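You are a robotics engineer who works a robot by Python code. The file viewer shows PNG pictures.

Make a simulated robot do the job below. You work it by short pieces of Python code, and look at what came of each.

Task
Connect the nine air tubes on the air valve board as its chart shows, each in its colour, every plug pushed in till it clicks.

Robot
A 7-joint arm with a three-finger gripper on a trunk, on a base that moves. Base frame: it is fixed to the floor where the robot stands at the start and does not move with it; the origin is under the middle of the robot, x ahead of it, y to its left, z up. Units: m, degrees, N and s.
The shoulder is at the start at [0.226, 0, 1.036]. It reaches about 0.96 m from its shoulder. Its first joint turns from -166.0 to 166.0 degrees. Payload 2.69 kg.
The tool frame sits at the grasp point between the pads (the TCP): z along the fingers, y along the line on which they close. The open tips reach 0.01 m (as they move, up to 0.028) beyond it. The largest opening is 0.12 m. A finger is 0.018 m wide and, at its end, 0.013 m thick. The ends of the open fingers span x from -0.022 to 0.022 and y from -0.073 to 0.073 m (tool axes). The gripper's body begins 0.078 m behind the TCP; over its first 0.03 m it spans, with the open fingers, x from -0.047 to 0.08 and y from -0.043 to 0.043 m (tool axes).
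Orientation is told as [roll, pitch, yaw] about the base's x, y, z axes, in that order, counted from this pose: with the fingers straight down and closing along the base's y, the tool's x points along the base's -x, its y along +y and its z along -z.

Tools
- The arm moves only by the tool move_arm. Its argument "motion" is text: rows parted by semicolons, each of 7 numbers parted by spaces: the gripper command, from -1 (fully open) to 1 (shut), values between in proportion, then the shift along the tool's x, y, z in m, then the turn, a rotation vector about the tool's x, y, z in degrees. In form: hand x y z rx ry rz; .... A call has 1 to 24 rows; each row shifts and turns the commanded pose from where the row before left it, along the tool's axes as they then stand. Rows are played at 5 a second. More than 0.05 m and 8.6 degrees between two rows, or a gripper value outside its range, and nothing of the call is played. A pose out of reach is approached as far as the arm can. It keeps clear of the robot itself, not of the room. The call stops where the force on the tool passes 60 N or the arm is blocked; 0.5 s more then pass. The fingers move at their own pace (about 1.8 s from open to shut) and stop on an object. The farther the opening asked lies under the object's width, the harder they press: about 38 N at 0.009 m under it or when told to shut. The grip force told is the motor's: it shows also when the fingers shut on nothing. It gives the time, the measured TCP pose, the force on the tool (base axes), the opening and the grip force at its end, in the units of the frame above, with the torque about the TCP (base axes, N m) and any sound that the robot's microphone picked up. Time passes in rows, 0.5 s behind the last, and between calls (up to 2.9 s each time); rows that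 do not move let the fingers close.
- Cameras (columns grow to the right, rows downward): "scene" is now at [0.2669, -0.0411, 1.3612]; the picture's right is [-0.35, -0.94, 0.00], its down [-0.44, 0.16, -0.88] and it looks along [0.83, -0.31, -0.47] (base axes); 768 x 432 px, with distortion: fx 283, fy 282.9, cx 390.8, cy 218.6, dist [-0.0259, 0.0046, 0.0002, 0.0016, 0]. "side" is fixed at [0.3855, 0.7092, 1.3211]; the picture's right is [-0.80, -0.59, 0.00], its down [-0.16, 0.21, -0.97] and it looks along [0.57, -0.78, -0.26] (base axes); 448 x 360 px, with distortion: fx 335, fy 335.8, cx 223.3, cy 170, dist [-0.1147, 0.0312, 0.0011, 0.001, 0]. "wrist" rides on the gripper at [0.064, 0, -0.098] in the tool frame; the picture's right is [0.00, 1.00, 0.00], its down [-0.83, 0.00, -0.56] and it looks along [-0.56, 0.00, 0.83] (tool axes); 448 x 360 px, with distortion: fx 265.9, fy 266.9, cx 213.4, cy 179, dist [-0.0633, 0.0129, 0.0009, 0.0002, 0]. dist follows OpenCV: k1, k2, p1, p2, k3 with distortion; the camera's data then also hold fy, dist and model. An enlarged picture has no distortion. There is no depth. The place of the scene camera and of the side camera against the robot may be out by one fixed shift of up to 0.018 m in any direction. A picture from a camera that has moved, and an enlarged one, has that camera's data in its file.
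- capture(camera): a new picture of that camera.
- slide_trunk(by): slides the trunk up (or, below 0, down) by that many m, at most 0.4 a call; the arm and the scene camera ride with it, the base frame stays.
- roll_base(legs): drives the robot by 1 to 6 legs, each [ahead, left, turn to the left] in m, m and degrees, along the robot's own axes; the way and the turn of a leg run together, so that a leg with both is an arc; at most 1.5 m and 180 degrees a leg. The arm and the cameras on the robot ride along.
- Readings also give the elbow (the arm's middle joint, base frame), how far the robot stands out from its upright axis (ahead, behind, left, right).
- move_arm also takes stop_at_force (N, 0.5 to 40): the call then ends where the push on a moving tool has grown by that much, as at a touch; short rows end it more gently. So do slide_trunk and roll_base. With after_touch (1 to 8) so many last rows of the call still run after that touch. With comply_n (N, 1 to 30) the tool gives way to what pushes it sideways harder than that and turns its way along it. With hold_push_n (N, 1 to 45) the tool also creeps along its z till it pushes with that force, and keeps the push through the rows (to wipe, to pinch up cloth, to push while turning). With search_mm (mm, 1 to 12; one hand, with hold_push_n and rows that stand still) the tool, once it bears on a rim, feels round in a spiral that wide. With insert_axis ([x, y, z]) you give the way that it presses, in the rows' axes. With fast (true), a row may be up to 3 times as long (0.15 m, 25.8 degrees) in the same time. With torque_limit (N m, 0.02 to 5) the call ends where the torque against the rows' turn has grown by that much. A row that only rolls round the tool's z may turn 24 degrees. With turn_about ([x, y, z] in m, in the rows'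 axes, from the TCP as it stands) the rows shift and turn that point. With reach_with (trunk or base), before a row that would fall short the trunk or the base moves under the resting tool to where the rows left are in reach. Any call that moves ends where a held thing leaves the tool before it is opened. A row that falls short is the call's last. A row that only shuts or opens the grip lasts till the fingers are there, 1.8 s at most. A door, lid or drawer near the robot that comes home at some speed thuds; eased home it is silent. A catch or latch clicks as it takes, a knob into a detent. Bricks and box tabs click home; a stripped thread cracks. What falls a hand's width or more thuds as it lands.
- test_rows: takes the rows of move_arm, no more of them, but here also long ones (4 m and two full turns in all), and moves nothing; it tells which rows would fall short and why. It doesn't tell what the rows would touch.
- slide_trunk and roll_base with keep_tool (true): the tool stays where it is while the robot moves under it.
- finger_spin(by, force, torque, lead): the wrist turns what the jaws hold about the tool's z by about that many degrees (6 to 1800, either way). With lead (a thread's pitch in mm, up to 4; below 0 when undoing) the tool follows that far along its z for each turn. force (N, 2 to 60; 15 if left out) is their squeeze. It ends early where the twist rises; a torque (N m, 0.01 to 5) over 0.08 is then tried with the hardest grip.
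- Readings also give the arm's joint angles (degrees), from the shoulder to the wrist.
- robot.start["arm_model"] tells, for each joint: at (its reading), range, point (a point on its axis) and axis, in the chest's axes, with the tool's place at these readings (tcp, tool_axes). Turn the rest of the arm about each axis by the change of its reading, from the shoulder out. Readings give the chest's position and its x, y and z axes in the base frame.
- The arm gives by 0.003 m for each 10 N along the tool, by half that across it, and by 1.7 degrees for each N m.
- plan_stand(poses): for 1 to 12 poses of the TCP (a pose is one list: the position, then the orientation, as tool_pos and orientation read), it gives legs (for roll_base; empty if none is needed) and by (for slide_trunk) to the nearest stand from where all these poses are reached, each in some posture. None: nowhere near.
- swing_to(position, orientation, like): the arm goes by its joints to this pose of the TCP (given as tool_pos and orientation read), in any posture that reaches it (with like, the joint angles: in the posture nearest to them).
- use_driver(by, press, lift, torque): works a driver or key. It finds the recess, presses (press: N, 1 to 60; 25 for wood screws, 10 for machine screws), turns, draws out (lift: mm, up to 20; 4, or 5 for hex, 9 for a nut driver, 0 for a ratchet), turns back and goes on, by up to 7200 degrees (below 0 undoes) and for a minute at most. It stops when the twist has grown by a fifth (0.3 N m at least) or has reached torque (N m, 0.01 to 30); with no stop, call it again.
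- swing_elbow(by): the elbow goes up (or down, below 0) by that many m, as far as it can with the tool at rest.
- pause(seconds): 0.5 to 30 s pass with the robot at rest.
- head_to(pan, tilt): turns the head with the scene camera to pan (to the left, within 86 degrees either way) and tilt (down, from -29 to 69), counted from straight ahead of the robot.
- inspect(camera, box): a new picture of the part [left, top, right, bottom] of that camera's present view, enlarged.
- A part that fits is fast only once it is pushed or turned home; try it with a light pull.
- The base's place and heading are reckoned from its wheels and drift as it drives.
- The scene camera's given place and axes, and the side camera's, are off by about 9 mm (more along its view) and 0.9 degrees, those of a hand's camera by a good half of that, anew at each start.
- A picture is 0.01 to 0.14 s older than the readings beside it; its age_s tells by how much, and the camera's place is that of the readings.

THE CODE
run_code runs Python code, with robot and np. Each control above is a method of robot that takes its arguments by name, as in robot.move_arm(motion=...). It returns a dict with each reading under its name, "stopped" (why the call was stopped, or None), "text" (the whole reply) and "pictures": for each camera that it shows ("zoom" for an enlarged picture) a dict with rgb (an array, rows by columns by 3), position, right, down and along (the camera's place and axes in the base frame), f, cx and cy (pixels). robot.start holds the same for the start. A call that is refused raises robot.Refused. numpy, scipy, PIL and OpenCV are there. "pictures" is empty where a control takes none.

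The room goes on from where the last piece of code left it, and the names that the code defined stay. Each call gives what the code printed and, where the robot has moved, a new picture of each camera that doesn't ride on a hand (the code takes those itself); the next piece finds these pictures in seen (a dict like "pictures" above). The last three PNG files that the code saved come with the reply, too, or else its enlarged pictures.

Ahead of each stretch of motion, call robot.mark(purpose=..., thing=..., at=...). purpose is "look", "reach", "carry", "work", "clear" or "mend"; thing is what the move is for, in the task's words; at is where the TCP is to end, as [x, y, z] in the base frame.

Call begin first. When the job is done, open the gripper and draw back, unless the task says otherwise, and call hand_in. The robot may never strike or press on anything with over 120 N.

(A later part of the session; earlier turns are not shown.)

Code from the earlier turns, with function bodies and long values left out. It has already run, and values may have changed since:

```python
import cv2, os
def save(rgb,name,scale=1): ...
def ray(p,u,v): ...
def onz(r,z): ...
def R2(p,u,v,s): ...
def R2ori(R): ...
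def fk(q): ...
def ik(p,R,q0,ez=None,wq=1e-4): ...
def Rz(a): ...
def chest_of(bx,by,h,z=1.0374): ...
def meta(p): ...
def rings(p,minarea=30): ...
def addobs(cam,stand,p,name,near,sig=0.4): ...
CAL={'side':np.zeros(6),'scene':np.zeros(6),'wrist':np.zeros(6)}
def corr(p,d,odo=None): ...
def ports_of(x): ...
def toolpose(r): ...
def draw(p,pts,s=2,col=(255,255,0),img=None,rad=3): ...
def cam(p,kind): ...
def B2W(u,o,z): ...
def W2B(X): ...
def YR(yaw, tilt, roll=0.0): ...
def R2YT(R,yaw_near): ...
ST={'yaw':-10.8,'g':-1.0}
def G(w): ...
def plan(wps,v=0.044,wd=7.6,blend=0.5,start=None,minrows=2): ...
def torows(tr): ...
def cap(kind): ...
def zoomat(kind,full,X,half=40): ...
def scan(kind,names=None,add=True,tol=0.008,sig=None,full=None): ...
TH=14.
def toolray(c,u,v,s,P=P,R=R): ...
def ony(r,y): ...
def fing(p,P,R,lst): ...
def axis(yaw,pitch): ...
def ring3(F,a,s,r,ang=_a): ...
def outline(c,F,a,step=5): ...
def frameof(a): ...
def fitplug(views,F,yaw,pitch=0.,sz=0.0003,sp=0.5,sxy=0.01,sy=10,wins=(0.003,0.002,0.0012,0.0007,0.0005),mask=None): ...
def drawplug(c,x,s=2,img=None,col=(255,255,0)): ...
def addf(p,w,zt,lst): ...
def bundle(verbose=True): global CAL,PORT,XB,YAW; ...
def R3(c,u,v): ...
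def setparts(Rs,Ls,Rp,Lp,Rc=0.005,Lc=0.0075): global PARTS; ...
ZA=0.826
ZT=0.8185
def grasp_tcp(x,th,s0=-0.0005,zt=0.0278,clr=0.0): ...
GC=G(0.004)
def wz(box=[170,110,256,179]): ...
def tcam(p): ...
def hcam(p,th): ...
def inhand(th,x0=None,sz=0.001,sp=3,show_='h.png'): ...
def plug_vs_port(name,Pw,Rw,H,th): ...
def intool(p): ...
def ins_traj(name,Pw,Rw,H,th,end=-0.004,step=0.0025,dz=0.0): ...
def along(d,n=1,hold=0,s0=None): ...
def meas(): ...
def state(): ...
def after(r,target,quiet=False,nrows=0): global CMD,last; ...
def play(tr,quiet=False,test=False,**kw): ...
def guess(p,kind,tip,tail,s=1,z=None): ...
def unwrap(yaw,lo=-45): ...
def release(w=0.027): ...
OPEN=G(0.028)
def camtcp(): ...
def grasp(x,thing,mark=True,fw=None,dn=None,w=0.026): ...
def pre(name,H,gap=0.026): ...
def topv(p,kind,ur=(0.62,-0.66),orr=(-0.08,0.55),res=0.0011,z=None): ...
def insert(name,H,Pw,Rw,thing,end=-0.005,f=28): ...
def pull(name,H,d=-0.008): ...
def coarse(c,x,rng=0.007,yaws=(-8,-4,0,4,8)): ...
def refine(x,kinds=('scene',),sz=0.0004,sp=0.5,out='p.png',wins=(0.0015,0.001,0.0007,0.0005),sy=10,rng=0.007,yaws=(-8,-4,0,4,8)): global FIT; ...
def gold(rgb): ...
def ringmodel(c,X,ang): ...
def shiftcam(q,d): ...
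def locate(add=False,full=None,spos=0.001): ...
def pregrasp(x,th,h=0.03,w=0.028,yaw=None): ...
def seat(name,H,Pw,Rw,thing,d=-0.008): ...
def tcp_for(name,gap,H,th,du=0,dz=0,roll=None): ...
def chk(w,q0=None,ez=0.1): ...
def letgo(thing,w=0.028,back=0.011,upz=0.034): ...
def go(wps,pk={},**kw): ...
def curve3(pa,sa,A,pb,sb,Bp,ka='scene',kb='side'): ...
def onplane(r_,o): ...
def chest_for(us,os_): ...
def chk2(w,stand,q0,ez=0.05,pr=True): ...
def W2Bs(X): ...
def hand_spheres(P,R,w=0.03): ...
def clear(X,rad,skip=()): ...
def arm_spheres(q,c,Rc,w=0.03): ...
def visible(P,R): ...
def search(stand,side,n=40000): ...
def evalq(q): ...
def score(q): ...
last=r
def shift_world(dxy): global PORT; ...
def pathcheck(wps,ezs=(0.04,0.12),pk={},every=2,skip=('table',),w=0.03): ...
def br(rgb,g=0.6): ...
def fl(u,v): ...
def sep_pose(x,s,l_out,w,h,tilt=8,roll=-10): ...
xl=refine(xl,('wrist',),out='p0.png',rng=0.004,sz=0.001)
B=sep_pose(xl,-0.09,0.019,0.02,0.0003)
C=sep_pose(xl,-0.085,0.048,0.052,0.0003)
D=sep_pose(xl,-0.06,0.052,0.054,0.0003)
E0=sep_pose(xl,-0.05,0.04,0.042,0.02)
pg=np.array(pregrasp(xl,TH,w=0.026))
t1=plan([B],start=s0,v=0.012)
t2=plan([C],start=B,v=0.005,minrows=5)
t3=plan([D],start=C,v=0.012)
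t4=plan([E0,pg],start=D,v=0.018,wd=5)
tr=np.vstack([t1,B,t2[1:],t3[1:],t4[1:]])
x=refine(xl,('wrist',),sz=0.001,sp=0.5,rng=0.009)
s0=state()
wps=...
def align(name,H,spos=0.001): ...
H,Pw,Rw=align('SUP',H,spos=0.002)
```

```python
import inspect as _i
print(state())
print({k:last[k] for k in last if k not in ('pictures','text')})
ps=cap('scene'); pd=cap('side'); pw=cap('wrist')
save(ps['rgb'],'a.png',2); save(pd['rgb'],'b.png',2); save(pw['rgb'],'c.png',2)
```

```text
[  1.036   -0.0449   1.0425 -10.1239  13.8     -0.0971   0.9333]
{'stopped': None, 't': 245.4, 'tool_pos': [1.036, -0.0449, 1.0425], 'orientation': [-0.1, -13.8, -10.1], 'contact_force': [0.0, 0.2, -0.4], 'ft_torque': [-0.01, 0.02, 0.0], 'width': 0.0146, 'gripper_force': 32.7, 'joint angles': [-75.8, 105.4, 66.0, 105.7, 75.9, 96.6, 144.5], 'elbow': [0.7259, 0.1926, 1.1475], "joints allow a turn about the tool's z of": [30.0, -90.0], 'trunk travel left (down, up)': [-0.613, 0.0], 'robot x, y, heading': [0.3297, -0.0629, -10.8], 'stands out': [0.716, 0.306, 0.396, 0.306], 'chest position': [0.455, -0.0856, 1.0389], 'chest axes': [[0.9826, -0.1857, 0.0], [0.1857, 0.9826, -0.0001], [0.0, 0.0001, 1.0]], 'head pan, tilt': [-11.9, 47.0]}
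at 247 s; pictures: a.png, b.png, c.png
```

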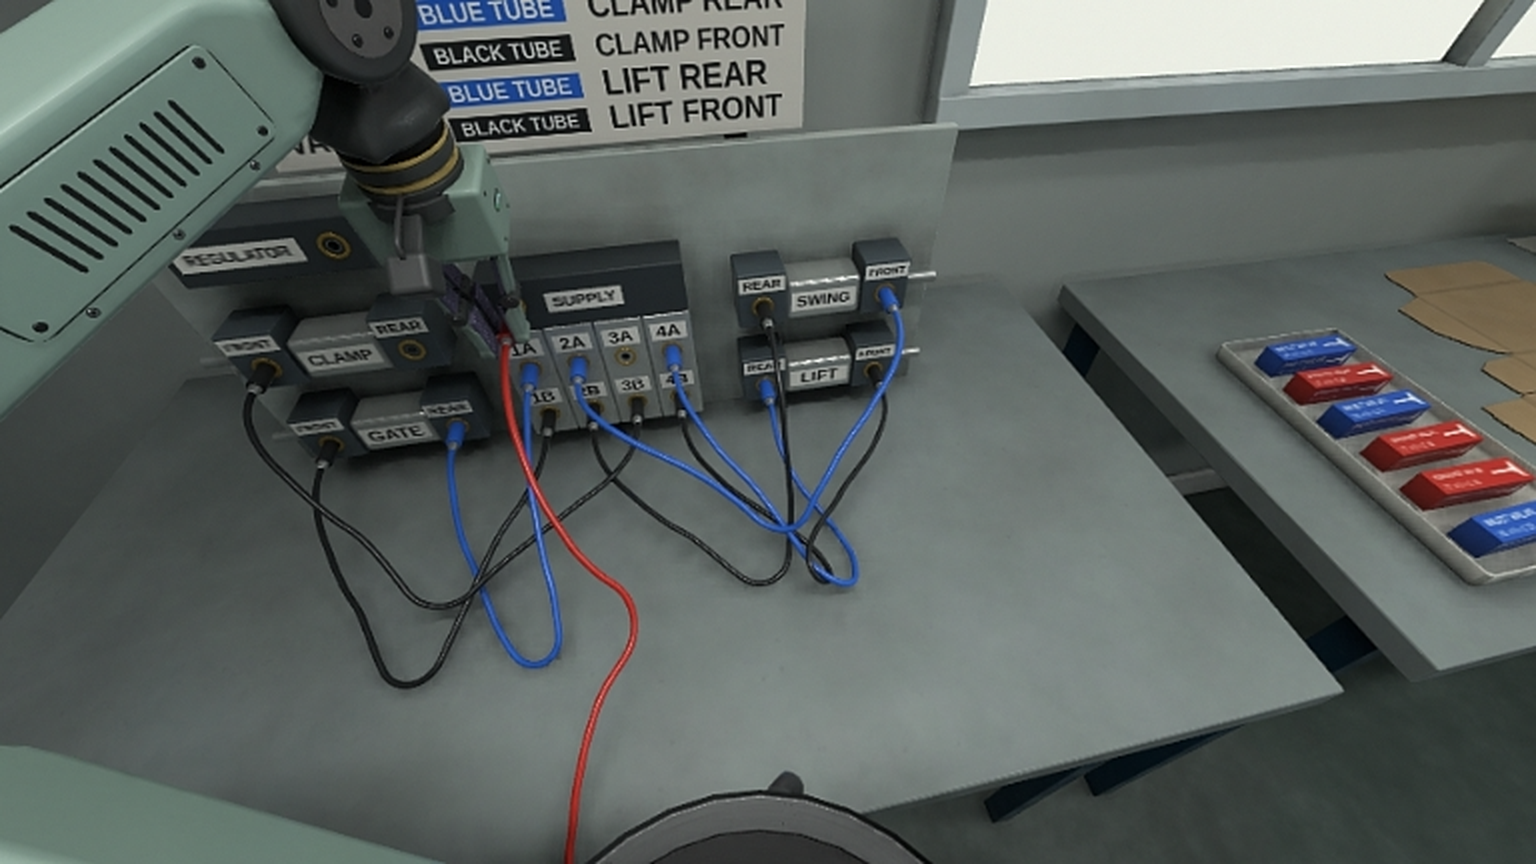

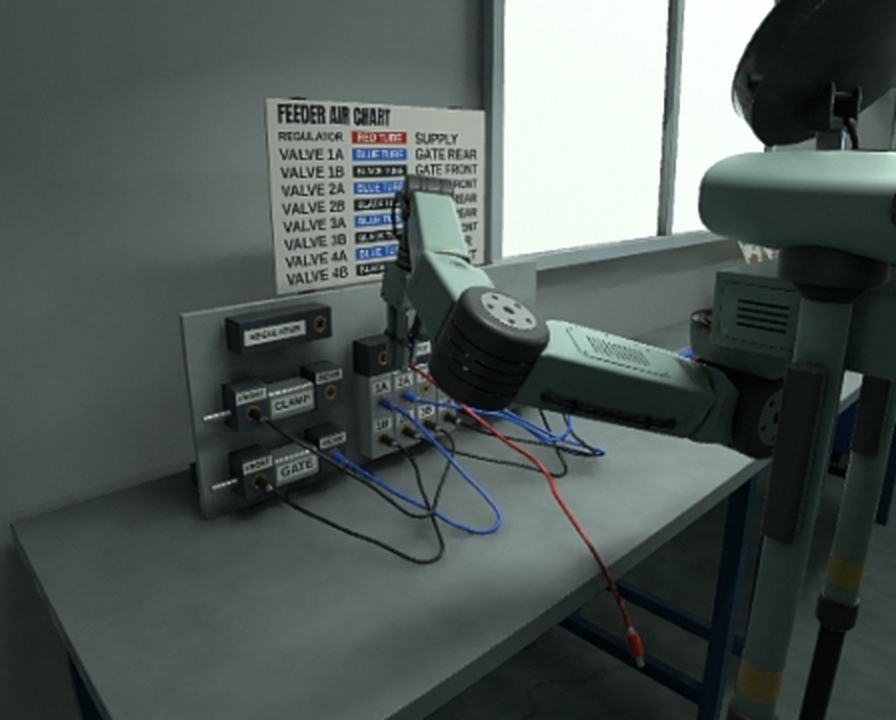

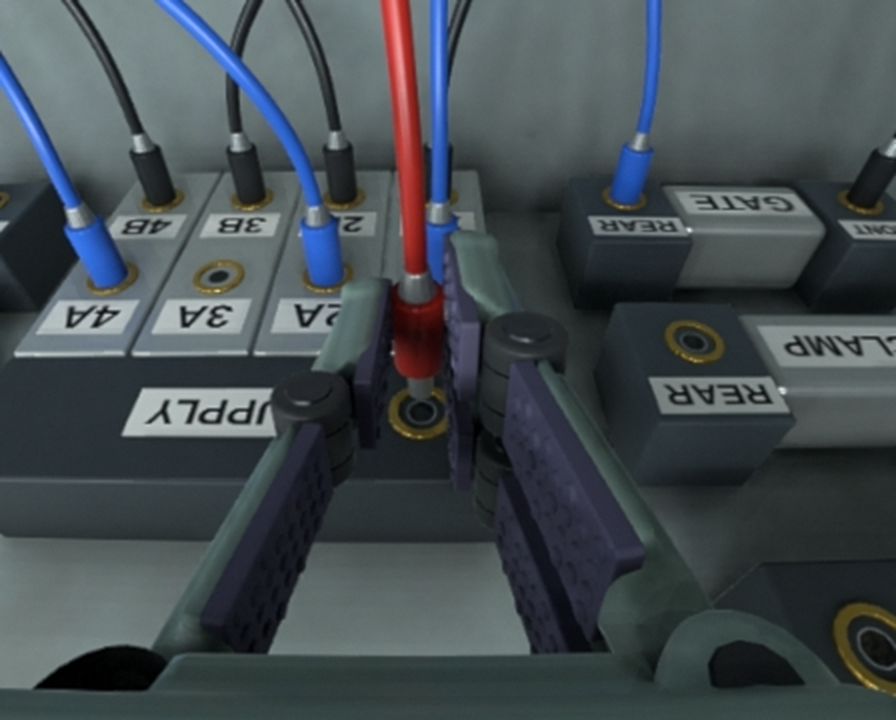

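```python
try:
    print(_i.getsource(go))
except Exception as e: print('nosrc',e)
am=robot.start['arm_model']
for j in am['joints'] if 'joints' in am else []: print(j)
print({k:v for k,v in am.items() if k!='joints'} if isinstance(am,dict) else am)
print('H',H)
# plug location from the side view
for nm,px in [('edge',(606,574)),('tail',(629,626)),('sl_end',(640,656)),('tip',(642,666))]:
    r=R2(pd,px[0],px[1],2) if False else None
c=cam(pd,'side')
print(type(c), c if not isinstance(c,dict) else c.keys())
z=robot.inspect(camera='side',box=[280,270,350,340])
save(z['pictures']['zoom']['rgb'],'a.png',1)
print(z['pictures']['zoom']['rgb'].shape)
for nm in ['SUP','REG','CR','3A']:
    print(nm,W2B(PORT[nm]) , pre(nm,H))
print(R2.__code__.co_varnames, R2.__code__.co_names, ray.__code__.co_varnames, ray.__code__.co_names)
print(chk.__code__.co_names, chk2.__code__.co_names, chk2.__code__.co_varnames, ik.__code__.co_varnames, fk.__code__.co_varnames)
```

```text
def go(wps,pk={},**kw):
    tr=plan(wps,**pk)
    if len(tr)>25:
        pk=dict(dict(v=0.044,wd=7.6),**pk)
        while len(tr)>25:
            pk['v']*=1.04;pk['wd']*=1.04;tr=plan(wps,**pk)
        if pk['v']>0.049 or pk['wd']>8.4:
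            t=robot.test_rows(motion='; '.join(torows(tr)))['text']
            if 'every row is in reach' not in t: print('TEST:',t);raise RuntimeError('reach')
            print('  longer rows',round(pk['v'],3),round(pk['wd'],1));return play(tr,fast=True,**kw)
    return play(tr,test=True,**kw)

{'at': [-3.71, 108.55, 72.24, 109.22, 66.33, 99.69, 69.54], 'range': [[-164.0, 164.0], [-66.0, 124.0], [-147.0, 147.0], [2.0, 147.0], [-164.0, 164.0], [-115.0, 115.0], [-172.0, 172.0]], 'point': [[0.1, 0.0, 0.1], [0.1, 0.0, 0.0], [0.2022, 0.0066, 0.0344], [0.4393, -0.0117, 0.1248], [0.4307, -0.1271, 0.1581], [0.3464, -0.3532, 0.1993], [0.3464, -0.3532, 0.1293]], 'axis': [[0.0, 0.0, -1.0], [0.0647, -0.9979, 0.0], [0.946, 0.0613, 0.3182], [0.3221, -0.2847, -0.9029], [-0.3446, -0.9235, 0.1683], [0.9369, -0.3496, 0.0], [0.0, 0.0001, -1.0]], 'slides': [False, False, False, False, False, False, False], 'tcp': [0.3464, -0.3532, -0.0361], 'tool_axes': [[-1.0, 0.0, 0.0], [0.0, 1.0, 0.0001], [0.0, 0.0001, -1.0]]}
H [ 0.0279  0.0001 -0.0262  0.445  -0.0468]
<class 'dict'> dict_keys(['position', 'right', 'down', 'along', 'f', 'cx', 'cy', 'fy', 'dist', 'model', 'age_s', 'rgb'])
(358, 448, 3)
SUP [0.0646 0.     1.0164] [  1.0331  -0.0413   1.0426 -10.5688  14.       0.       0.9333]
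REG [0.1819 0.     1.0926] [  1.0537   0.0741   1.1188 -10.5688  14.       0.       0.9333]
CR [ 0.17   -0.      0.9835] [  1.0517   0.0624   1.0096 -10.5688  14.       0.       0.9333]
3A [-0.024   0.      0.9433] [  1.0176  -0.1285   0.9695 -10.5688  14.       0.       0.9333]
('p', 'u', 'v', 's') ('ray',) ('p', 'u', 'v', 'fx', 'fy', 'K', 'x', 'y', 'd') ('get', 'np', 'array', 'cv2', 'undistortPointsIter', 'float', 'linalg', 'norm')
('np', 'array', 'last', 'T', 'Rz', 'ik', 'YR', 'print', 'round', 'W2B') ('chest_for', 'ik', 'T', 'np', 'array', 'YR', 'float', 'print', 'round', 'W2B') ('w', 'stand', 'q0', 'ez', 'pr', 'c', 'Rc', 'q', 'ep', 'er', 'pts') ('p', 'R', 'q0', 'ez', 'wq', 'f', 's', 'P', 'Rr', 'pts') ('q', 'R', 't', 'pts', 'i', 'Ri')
at 247 s; pictures: a.png
```

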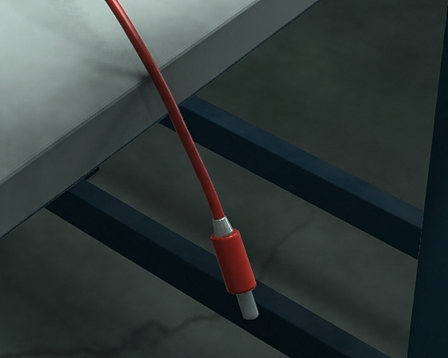

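```python
A=[(506,400),(516,445),(540,495),(575,550),(612,585),(633,615),(622,660),(597,705),(580,770),(571,850)]
Bp=[(415,370),(440,388),(465,408),(500,436),(530,458),(548,475),(560,500),(580,528),(598,558),(606,574),(618,600),(629,626)]
Cv=curve3(ps,2,A,pd,2,Bp)
c=cam(pd,'side')
def onu(r,u):
    o,d=r;a=W2B(o);b=W2B(o+d);t=(u-a[0])/(b[0]-a[0]);return a+t*(b-a)
def ono(r,oo):
    o,d=r;a=W2B(o);b=W2B(o+d);t=(oo-a[1])/(b[1]-a[1]);return a+t*(b-a)
zc=cam(z['pictures']['zoom'],'side')
for uu in (0.05,0.08,0.11):
    print(uu,[np.round(onu(R2(zc,*p,1),uu),3) for p in [(110,0),(160,80),(219,219),(224,236),(242,290),(251,318)]])
```

```text
[0.062 0.114 0.183] 0.0004
   [0.056 0.15  0.167] 0.0002
   [0.041 0.185 0.143] 0.0
   [0.02  0.222 0.113] 0.0004
   [-0.003  0.244  0.088] 0.0006
   [-0.016  0.262  0.069] 0.0001
   [-0.004  0.293  0.059] 0.0004
   [0.016 0.322 0.055] 0.0002
   [0.03  0.361 0.041] 0.0001
   [0.042 0.404 0.016] 0.0001
0.05 [array([0.05 , 0.395, 0.853]), array([0.05 , 0.428, 0.821]), array([0.05 , 0.469, 0.758]), array([0.05 , 0.472, 0.75 ]), array([0.05 , 0.485, 0.724]), array([0.05 , 0.491, 0.711])]
0.08 [array([0.08 , 0.415, 0.875]), array([0.08 , 0.447, 0.844]), array([0.08 , 0.485, 0.784]), array([0.08 , 0.489, 0.776]), array([0.08 , 0.501, 0.752]), array([0.08 , 0.507, 0.739])]
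0.11 [array([0.11 , 0.435, 0.897]), array([0.11 , 0.465, 0.867]), array([0.11 , 0.502, 0.81 ]), array([0.11 , 0.505, 0.803]), array([0.11 , 0.517, 0.78 ]), array([0.11 , 0.522, 0.768])]
at 247 s; pictures: none, as the robot has not moved
```

```python
cs=cam(ps,'scene')
for nm,px in [('GF loop tip',(405,685)),('GR loop tip',(540,664)),('2B tip',(765,582)),('LR tip',(848,583))]:
    print(nm,np.round(W2B(onz(R2(cs,*px,2),ZT+0.004)),3))
def bw(u,o,z,yaw=0,tilt=14,roll=0,g=None): return np.array([*B2W(u,o,z),YAW+yaw,tilt,roll,ST['g'] if g is None else g])
print(np.round(W2B(state()[:3]),3))
for w in [bw(0.20,0.06,1.20,0,35,10),bw(0.22,0.06,1.20,0,40,15),bw(0.25,0.06,1.18,0,35,20),bw(0.12,0.06,1.22,0,40,0)]:
    q=chk(w)
    tr=plan([w]);print(len(tr),robot.test_rows(motion='; '.join(torows(tr)))['text'][:200])
    pathcheck([w])
# could the plug be picked where it would land?
for (u,o,hd) in [(0.09,0.36,180),(0.09,0.36,140),(0.12,0.35,200)]:
    x=np.array([*B2W(u,o,ZA),YAW+hd,0]);w=pregrasp(x,TH,h=0.0)
    tr=plan([bw(0.065,0.09,1.08),w],v=0.2,wd=25);print(u,o,hd,len(tr),robot.test_rows(motion='; '.join(torows(tr)))['text'][:300])
w=pre('REG',H);tr=plan([w]);print('REG',robot.test_rows(motion='; '.join(torows(tr)))['text'][:300]);chk(w,ez=0.15)
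w=pre('REG',H,-0.005);tr=plan([w]);print('REG',robot.test_rows(motion='; '.join(torows(tr)))['text'][:300]);chk(w,ez=0.15)
```

```text
GF loop tip [0.192 0.256 0.822]
GR loop tip [0.078 0.259 0.822]
2B tip [-0.13   0.219  0.822]
LR tip [-0.208  0.235  0.822]
[0.062 0.05  1.042]
  q [-82. 102.  45.  96.  92. 102. 167.] err 0.0 0.0 elbow [0.26 0.44 1.14] wrist [0.17 0.2  1.39]
8 every row is in reach
  ez 0.04 worst (0.020161907021098383, 'man', 2, 1, np.float64(0.0)) end q [-72.  94.  34.  96. 104. 115. 169.] err 0.0
  ez 0.12 worst (0.020161762114234674, 'man', 2, 1, np.float64(0.0)) end q [-86. 106.  48.  96.  87.  97. 167.] err 0.0
  q [-88. 102.  47.  99.  93.  94. 170.] err 0.0 0.0 elbow [0.26 0.47 1.14] wrist [0.17 0.21 1.37]
8 every row is in reach
  ez 0.04 worst (0.020066954775812985, 'man', 2, 1, np.float64(0.0)) end q [-79.  94.  38.  99. 104. 106. 172.] err 0.0
  ez 0.12 worst (0.020066808526079605, 'man', 2, 1, np.float64(0.0)) end q [-91. 106.  50.  99.  89.  90. 170.] err 0.0
  q [-93. 109.  56.  99.  90.  88. 172.] err 0.0045 1.2 elbow [0.25 0.5  1.18] wrist [0.18 0.2  1.36]
9 would fall short: row 8 (row 8: joint 7 at its end (1 is at the shoulder); short by 0.012 m and 2.0 degrees; another posture of the arm reaches the last pose; with reach_with the robot looks for a pla
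  ez 0.04 worst (0.020097537727773684, 'man', 2, 1, np.float64(0.0)) end q [-93. 109.  56.  99.  91.  88. 172.] err 0.0045
  ez 0.12 worst (0.020097396276879693, 'man', 2, 1, np.float64(0.0)) end q [-93. 110.  56.  99.  90.  88. 172.] err 0.0045
  q [-79. 102.  41. 101.  86. 100. 152.] err 0.0 0.0 elbow [0.25 0.42 1.14] wrist [0.12 0.21 1.4 ]
7 every row is in reach
  ez 0.04 worst (0.020141219846831707, 'man', 2, 1, np.float64(0.0)) end q [-67.  93.  30. 101.  99. 115. 153.] err 0.0
  ez 0.12 worst (0.020141074112809843, 'man', 2, 1, np.float64(0.0)) end q [-83. 105.  44. 101.  82.  95. 153.] err 0.0
0.09 0.36 180 11 every row is in reach
0.09 0.36 140 9 would fall short: row 7, 8 (row 7: joint 4 at its end (1 is at the shoulder); short by 0.027 m and 11.0 degrees; the last pose is in reach with the trunk moved by -0.1 m; with reach_with the robot looks for a place from which the rows are in reach)
0.12 0.35 200 11 every row is in reach
REG every row is in reach
  q [-82. 112.  66.  86.  71. 100. 166.] err 0.0 0.0 elbow [0.24 0.43 1.19] wrist [0.18 0.11 1.35]
REG every row is in reach
  q [-76. 112.  68.  80.  73. 101. 168.] err 0.0 0.0 elbow [0.23 0.4  1.19] wrist [0.18 0.08 1.35]
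at 247 s; pictures: scene, side
```

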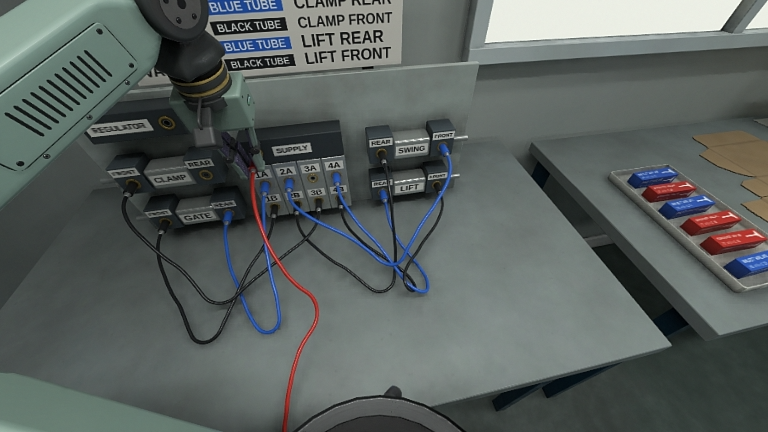

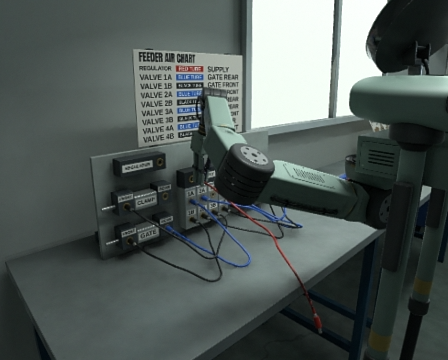

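```python
w=bw(0.20,0.062,1.22,0,38,10)
robot.mark(purpose='mend',thing='red tube',at=list(w[:3]))
r=go([w],pk=dict(v=0.025,wd=5))
ps=cap('scene'); pd=cap('side')
save(ps['rgb'],'a.png',2); save(pd['rgb'],'b.png',2)
```

```text
stopped: None | t 249.9 | pos [1.0474, 0.0966, 1.2218] | F [0.5, 0.3, 0.3] | w 0.0146 32.8 | q [-88.7, 108.6, 48.5, 95.0, 84.2, 92.8, 168.1] | elbow [0.6477, 0.2155, 1.1741]
   rows 11 err mm [-1.5  3.3  1.8] deg [-0.05  0.29  0.03]
at 250 s; pictures: scene, side, a.png, b.png
```

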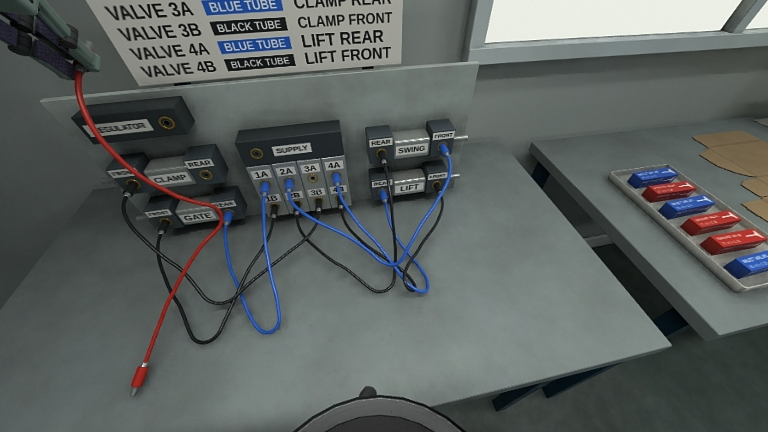

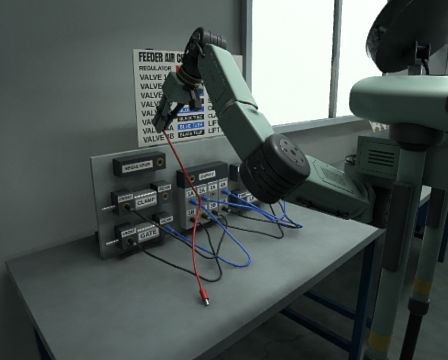

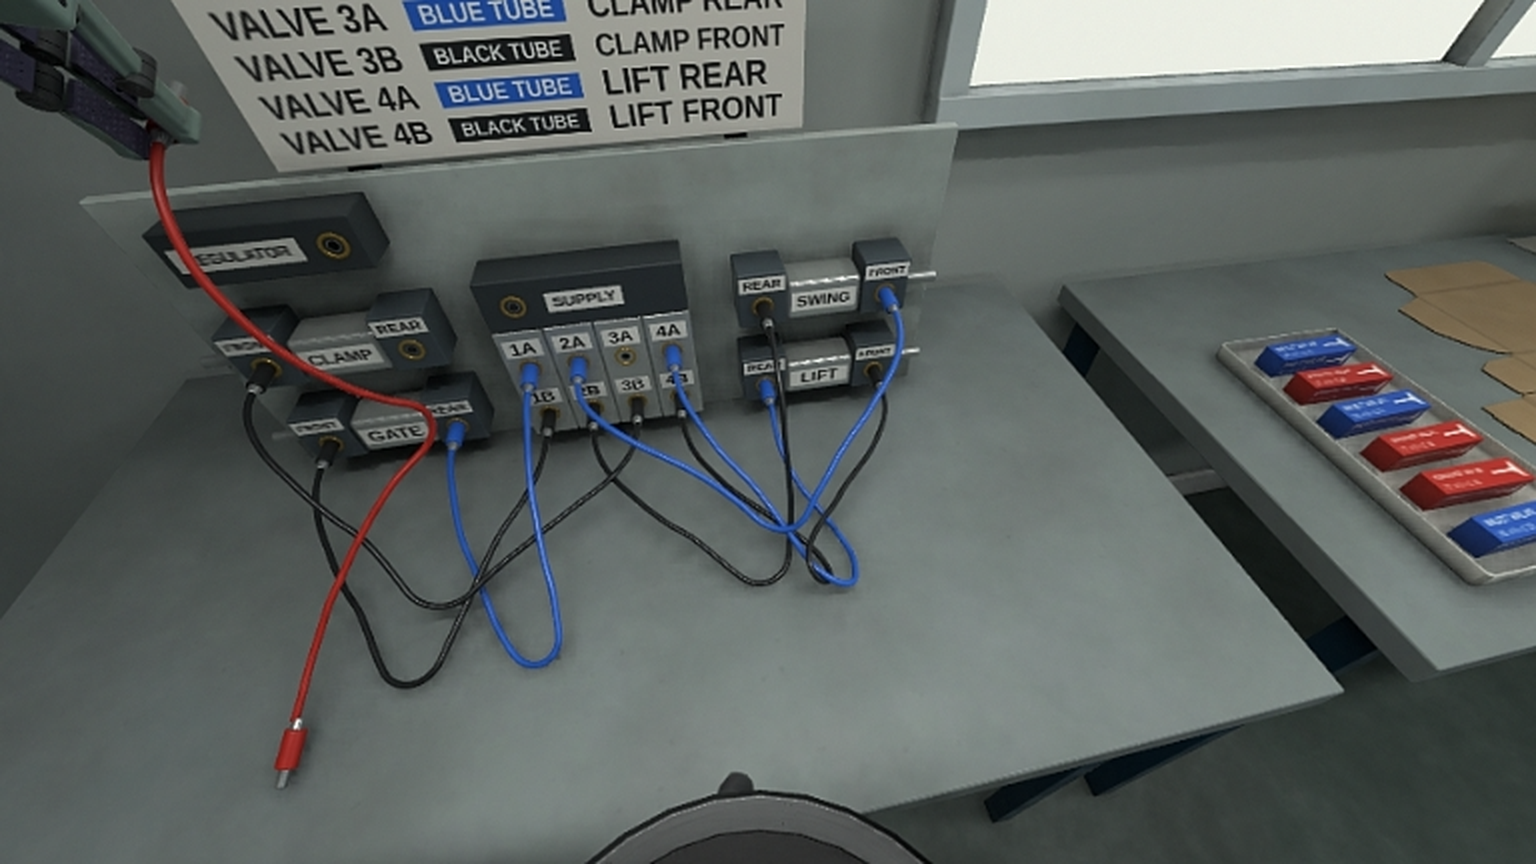

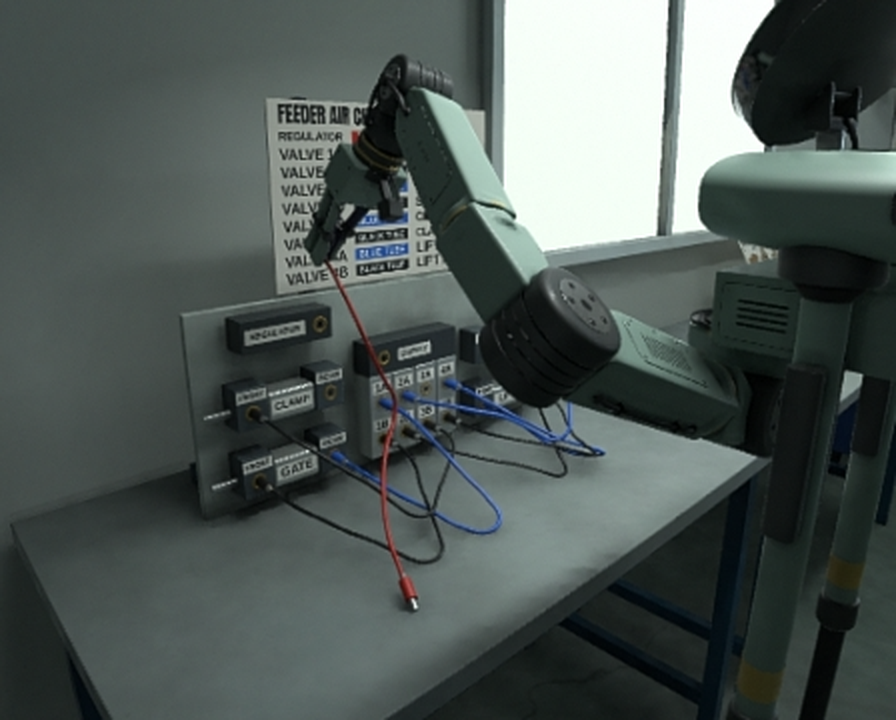

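```python
w=pre('SUP',H)
robot.mark(purpose='carry',thing='red tube plug to SUPPLY',at=list(w[:3]))
mid=w.copy();mid[:3]+=Rz(YAW)@[-0.008,0.01,0.035];mid[4]+=3
r=go([mid,w],pk=dict(v=0.028,wd=5))
H,Pw,Rw=align('SUP',H,spos=0.002)
```

```text
stopped: None | t 252.5 | pos [1.0334, -0.0433, 1.043] | F [0.1, -0.2, 0.3] | w 0.0146 33.1 | q [-76.3, 106.4, 66.2, 105.9, 75.3, 96.0, 145.0] | elbow [0.7237, 0.1919, 1.1504]
   rows 10 err mm [ 0.3 -2.   0.4] deg [ 0.04 -0.1   0.29]
  in hand [ 0.0279  0.     -0.0262  0.2598  0.0287] {'inl': 0.89, 'found': [np.float64(0.68)], 'med': 0.076}
  rings {'GF': 44, 'GR': 44, 'CR': 60, 'REG': 35, 'SUP': 37, '2A': 34, '3A': 60, '4A': 44, '1B': 16, '2B': 44, '3B': 44, '4B': 44} cam corr mm [ 0.2  0.6 -1.7] deg [ 0.07 -0.08 -0.21] med res mm 0.093 | true-read mm [-0.8  0.8 -0.7]
  SUP: front (u,o,z) mm [-1.2 26.3 -0.3] tip [-1.1 12.3 -0.3] yaw,pitch off [0.  0.1]
at 252 s; pictures: scene, side, h.png
```

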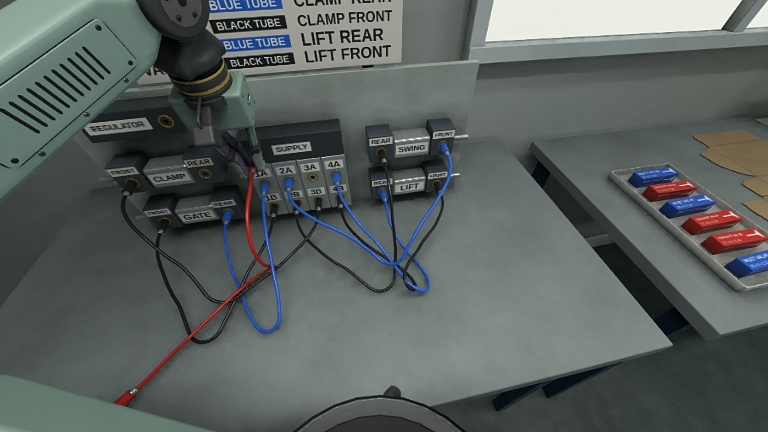

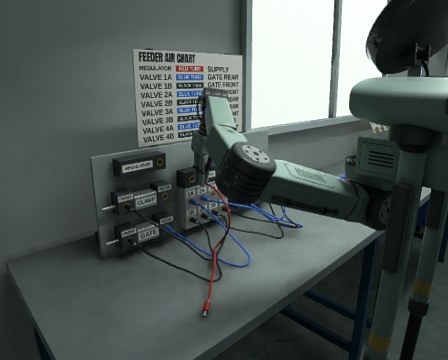

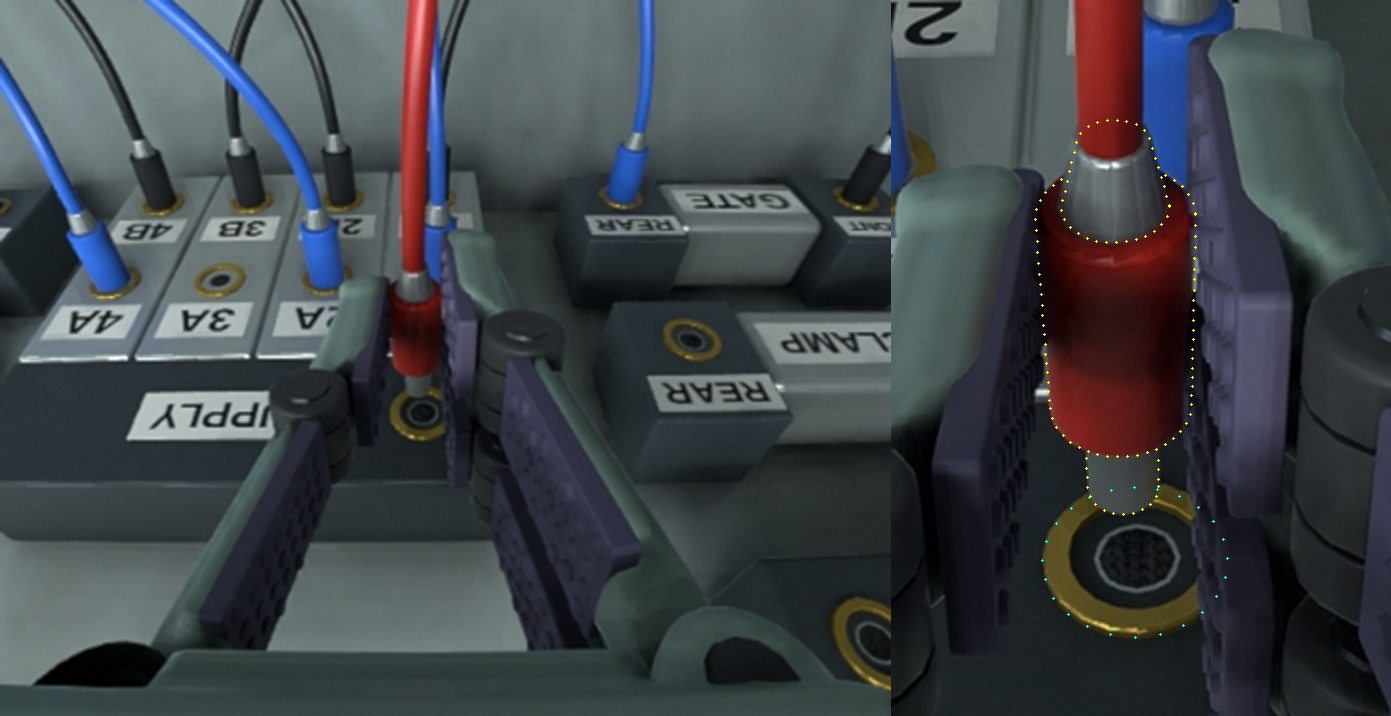

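```python
ok=seat('SUP',H,Pw,Rw,'red tube plug into SUPPLY',d=-0.009);print(ok)
ps=cap('scene'); pd=cap('side')
save(ps['rgb'],'a.png',2); save(pd['rgb'],'b.png',2)
```

```text
stopped: None | t 254.9 | pos [1.0604, -0.0474, 1.0419] | F [-12.2, 2.1, 1.6] | w 0.0146 32.7 | q [-72.2, 106.7, 68.4, 99.9, 76.1, 96.3, 147.2] | elbow [0.7433, 0.1805, 1.1528]
   > heard: snap
   rows 10 err mm [-3.2 -0.6 -0.8] deg [-0.18 -0.8  -0.29]
stopped: None | t 255.7 | pos [1.0591, -0.0477, 1.0414] | F [10.9, -0.3, 2.3] | w 0.0146 33.1 | q [-73.5, 106.4, 67.7, 101.8, 76.8, 95.0, 146.5] | elbow [0.7397, 0.184, 1.1502]
   > mean force: [9.31, -1.04, 1.65]
   rows 4 err mm [ 4.4 -2.5 -1.3] deg [ 0.03  0.9  -0.19]
  rings {'GF': 26, 'GR': 44, 'CR': 60, 'SUP': 18, '1A': 15, '2A': 44, '3A': 60, '4A': 44, '1B': 12, '2B': 32, '3B': 44, '4B': 44} cam corr mm [-1.4 -0.1 -0.8] deg [-0.06 -0.01 -0.02] med res mm 0.084 | true-read mm [-0.9  2.2  0.7]
  SUP: front (u,o,z) mm [ 0.3  0.2 -0.2] tip [  0.3 -13.8   0.1] yaw,pitch off [0.1 0.9]
True
at 256 s; pictures: scene, side, h.png, a.png, b.png
```

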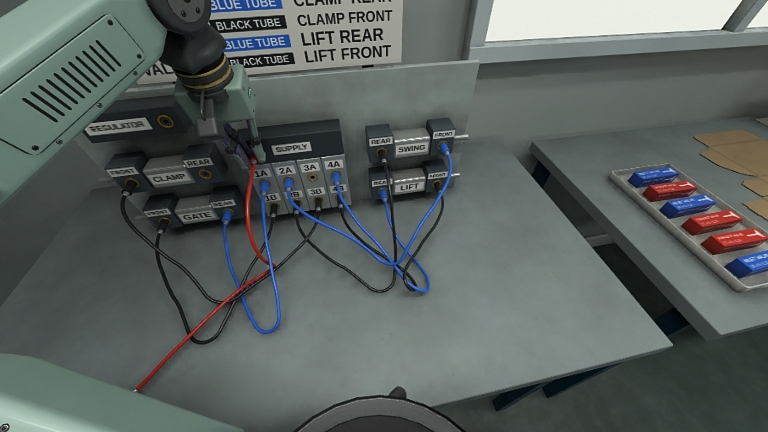

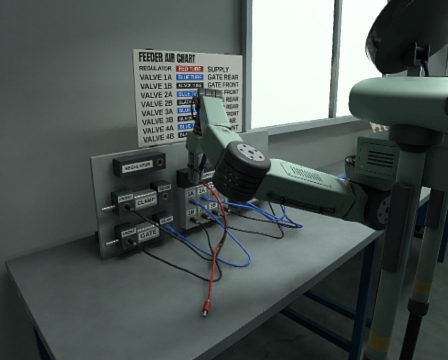

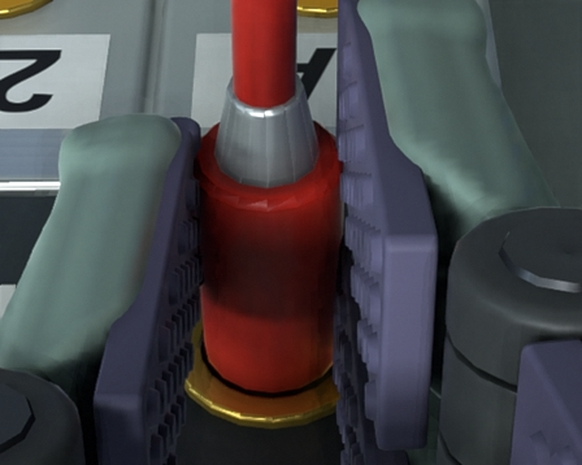

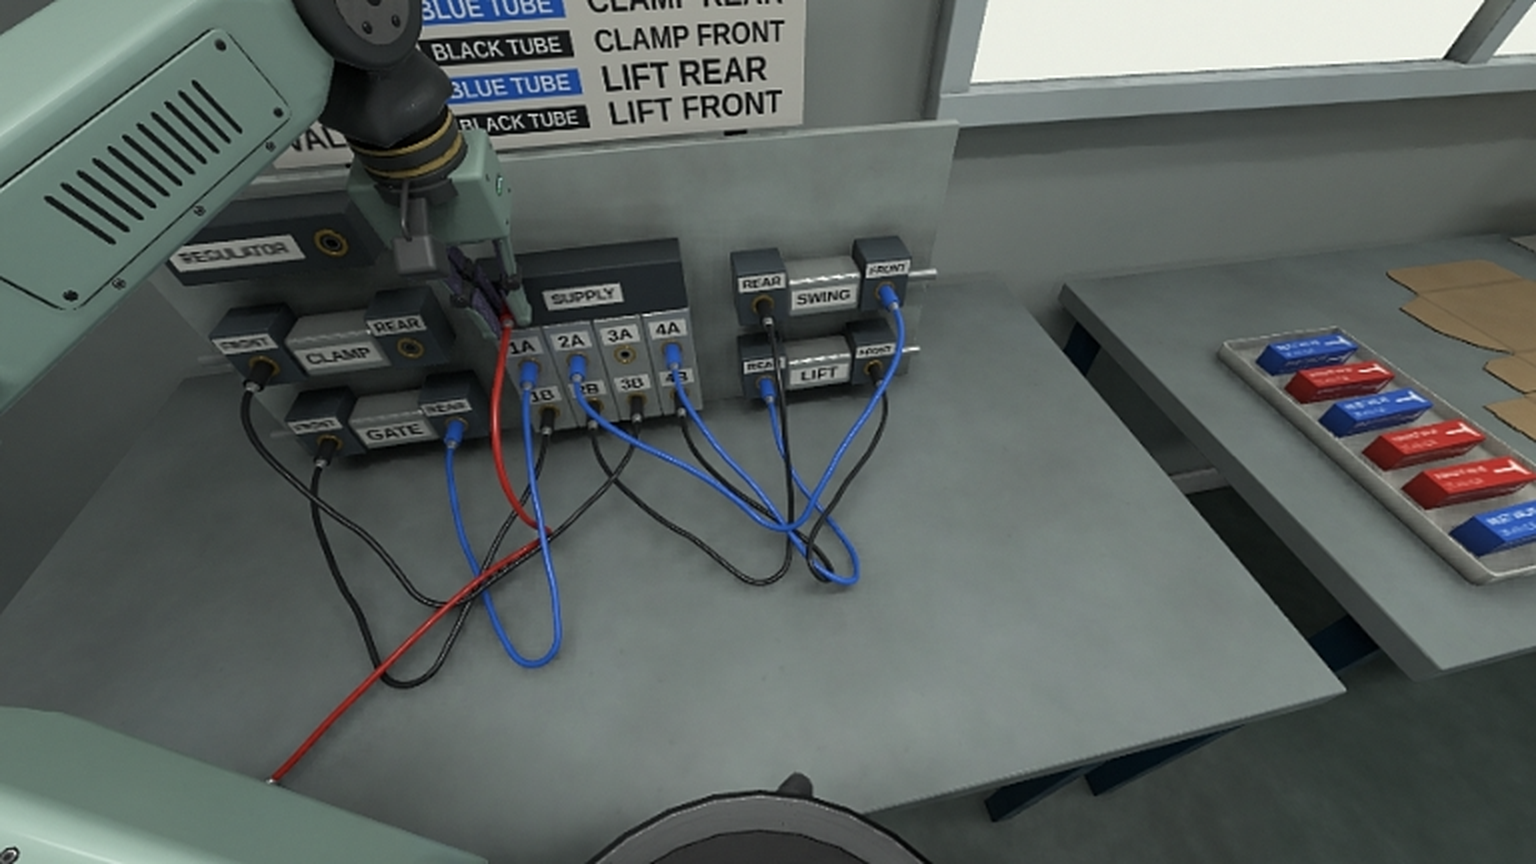

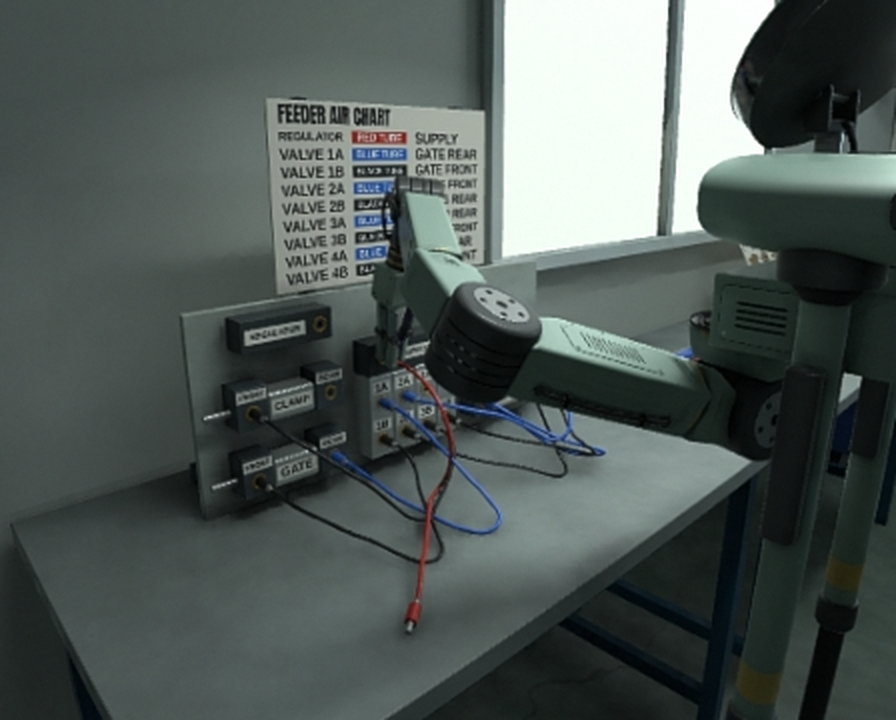

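```python
x0=guess(pd,'side',(409,633),(416,598),2);print(x0,W2B(x0[:3]))
x=refine(x0,('side',),sz=0.002,sp=3)
print(x,W2B(x[:3]))
w=pregrasp(np.r_[x[:4],0],TH);print(w)
s0=state();up=s0.copy();up[:3]+=Rz(YAW)@[-0.011,0,0.034];up[6]=OPEN
mid=bw(0.17,0.22,1.06,60,14,0,OPEN)
hi=w.copy();hi[2]+=0.05
tr=plan([up,mid,hi,w]);print(len(tr))
tr=plan([up,mid,hi,w],v=0.1,wd=15);print(robot.test_rows(motion='; '.join(torows(tr)))['text'][:400])
```

```text
[  0.798    0.2338   0.826  122.2881   0.    ] [0.2943 0.3338 0.826 ]
  plug [  0.7961   0.2373   0.8258 117.7282  -3.7079] board(u,o) [0.2973 0.3362] {'inl': 0.92, 'found': [np.float64(0.98)], 'med': 0.098, 'ok': True} moved mm [-1.9  3.4 -0.2]
[  0.7961   0.2373   0.8258 117.7282  -3.7079] [0.2973 0.3362 0.8258]
[np.float64(0.8094415238805629), np.float64(0.2118485612091856), np.float64(0.8818359701367583), np.float64(117.72821914452794), np.float64(14.0), 0, 0.5333333333333333]
22
every row is in reach
at 256 s; pictures: scene, side, p.png
```

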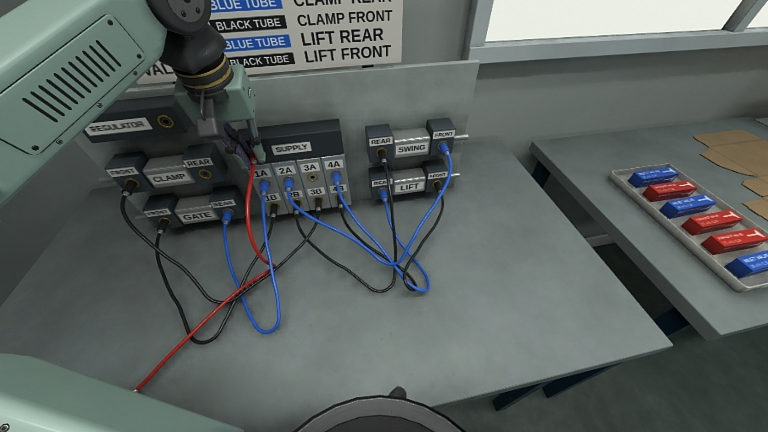

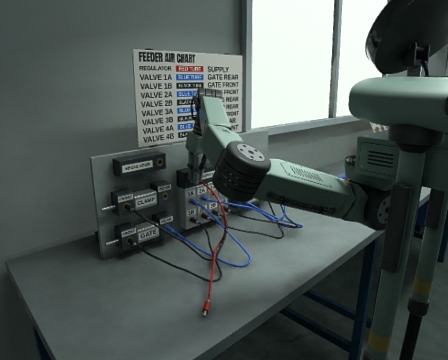

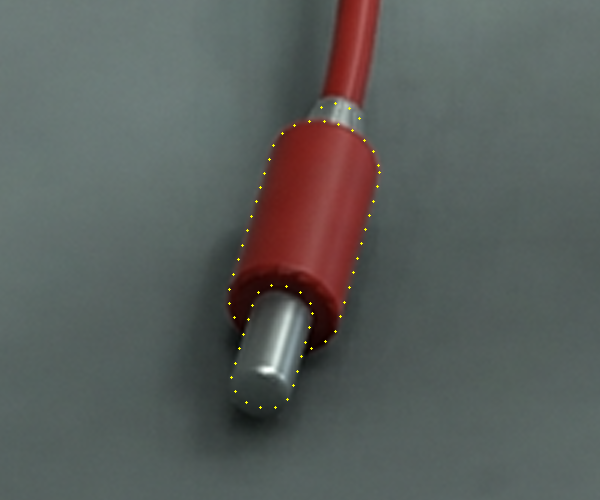

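```python
letgo('red tube plug in SUPPLY')
robot.mark(purpose='reach',thing='red tube second plug',at=list(w[:3]))
r=go([mid,hi,w])
x=refine(x,('wrist',),sz=0.001,sp=3);print(x)
pw=cap('wrist');save(pw['rgb'],'c.png',2)
```

```text
stopped: None | t 256.8 | pos [1.0431, -0.0455, 1.076] | F [0.9, 0.4, 0.3] | w 0.0286 0.1 | q [-73.8, 109.0, 64.7, 100.0, 73.5, 98.6, 146.9] | elbow [0.7335, 0.181, 1.1687]
   rows 3 err mm [-2.3 -2.  -0.7] deg [-0.12 -0.2   0.  ]
stopped: None | t 261.2 | pos [0.8112, 0.2119, 0.8809] | F [0.8, 0.6, 0.0] | w 0.0286 0.2 | q [-117.7, 105.7, 86.2, 124.9, 84.7, 94.2, 44.4] | elbow [0.4852, 0.2368, 1.1389]
   rows 20 err mm [ 1.8  0.1 -0.9] deg [0.2 0.  0.1]
  plug [  0.7961   0.2362   0.8254 117.544   -6.1857] board(u,o) [0.2963 0.3361] {'inl': 0.94, 'found': [np.float64(0.94)], 'med': 0.079, 'ok': True} moved mm [-0.  -1.  -0.4]
[  0.7961   0.2362   0.8254 117.544   -6.1857]
at 261 s; pictures: scene, side, p.png, c.png
```

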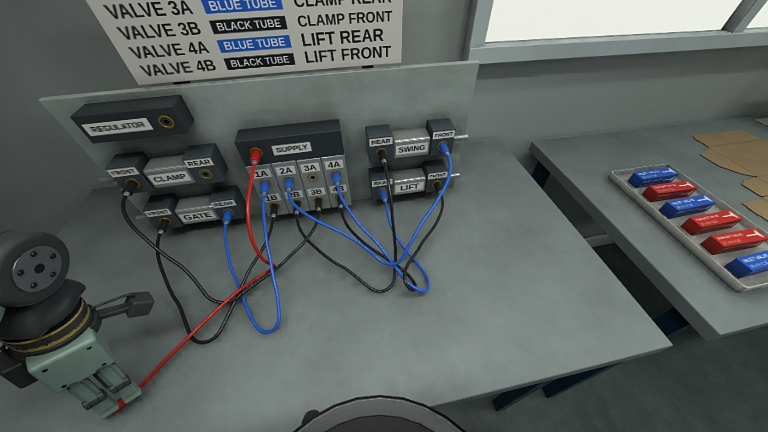

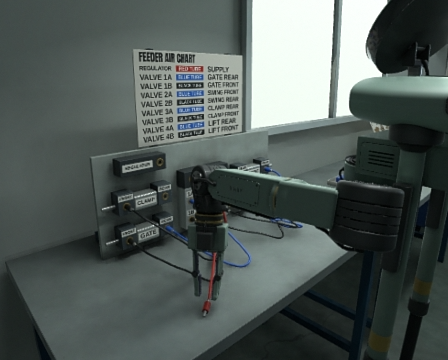

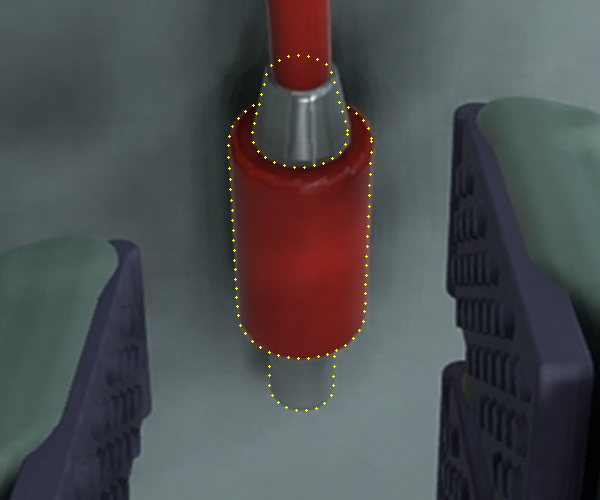

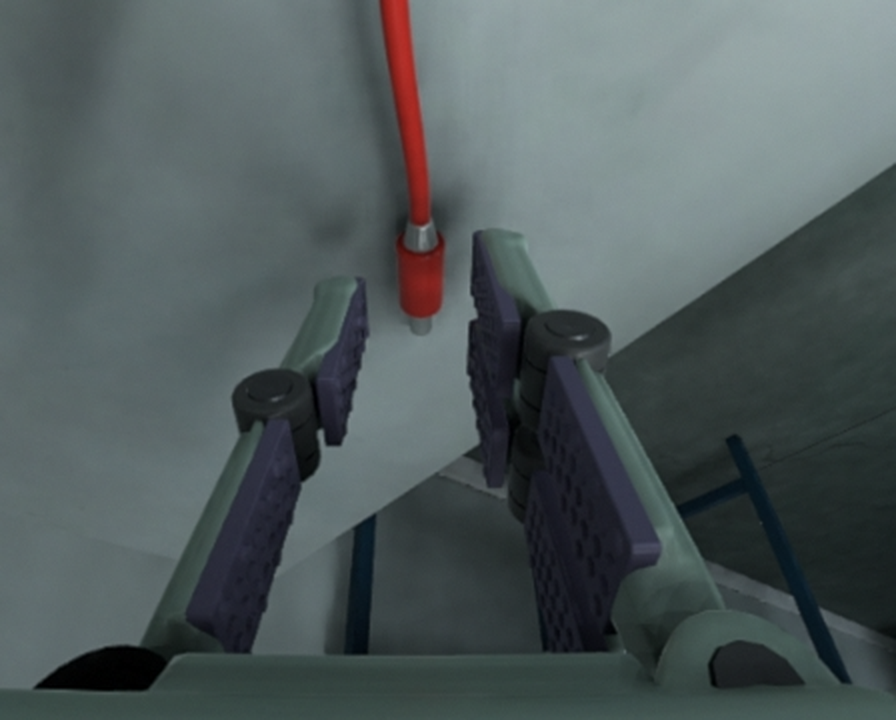

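```python
x[4]=-5;x[2]=max(x[2],0.8258)
H=grasp(x,'red tube second plug')
print(last['width'])
assert 0.0125<last['width']<0.016
wp=pre('REG',H);print(wp)
s0=state()
lift=s0.copy();lift[2]+=0.06
m1=bw(0.26,0.25,1.03,60,14,0)
m2=bw(0.19,0.11,1.12,5,14,0)
tr=plan([lift,m1,m2,wp]);print(len(tr))
print(robot.test_rows(motion='; '.join(torows(tr)[:24]))['text'][:400])
pathcheck([lift,m1,m2,wp],ezs=(0.1,0.15))
```

```text
cam-implied minus cmd mm [-0.  -2.4 -0.3]
stopped: None | t 263.3 | pos [0.8094, 0.2167, 0.8548] | F [0.6, -0.3, -0.1] | w 0.0143 33.9 | q [-119.8, 101.8, 88.0, 123.8, 85.6, 91.1, 48.3] | elbow [0.4696, 0.2403, 1.1088]
   > mean force: [-0.05, 0.06, 0.13]
   rows 6 err mm [1.2 3.8 0.6] deg [-0.31 -0.2   0.2 ]
  in hand [ 0.0266  0.0005 -0.0263  1.399  -1.8375] {'inl': 0.91, 'found': [np.float64(0.7)], 'med': 0.081}
0.0143
[  1.0542   0.074    1.118  -11.5221  15.8369   0.0449   0.9333]
22
every row is in reach
  ez 0.1 worst (0.021758644112937552, 'reg', 2, 21, np.float64(0.0)) end q [-77. 103.  56.  88.  81. 109. 164.] err 0.0
  ez 0.15 worst (0.021758643960182757, 'reg', 2, 21, np.float64(0.0)) end q [-83. 112.  65.  88.  71.  98. 167.] err 0.0
at 263 s; pictures: scene, side, h.png
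```

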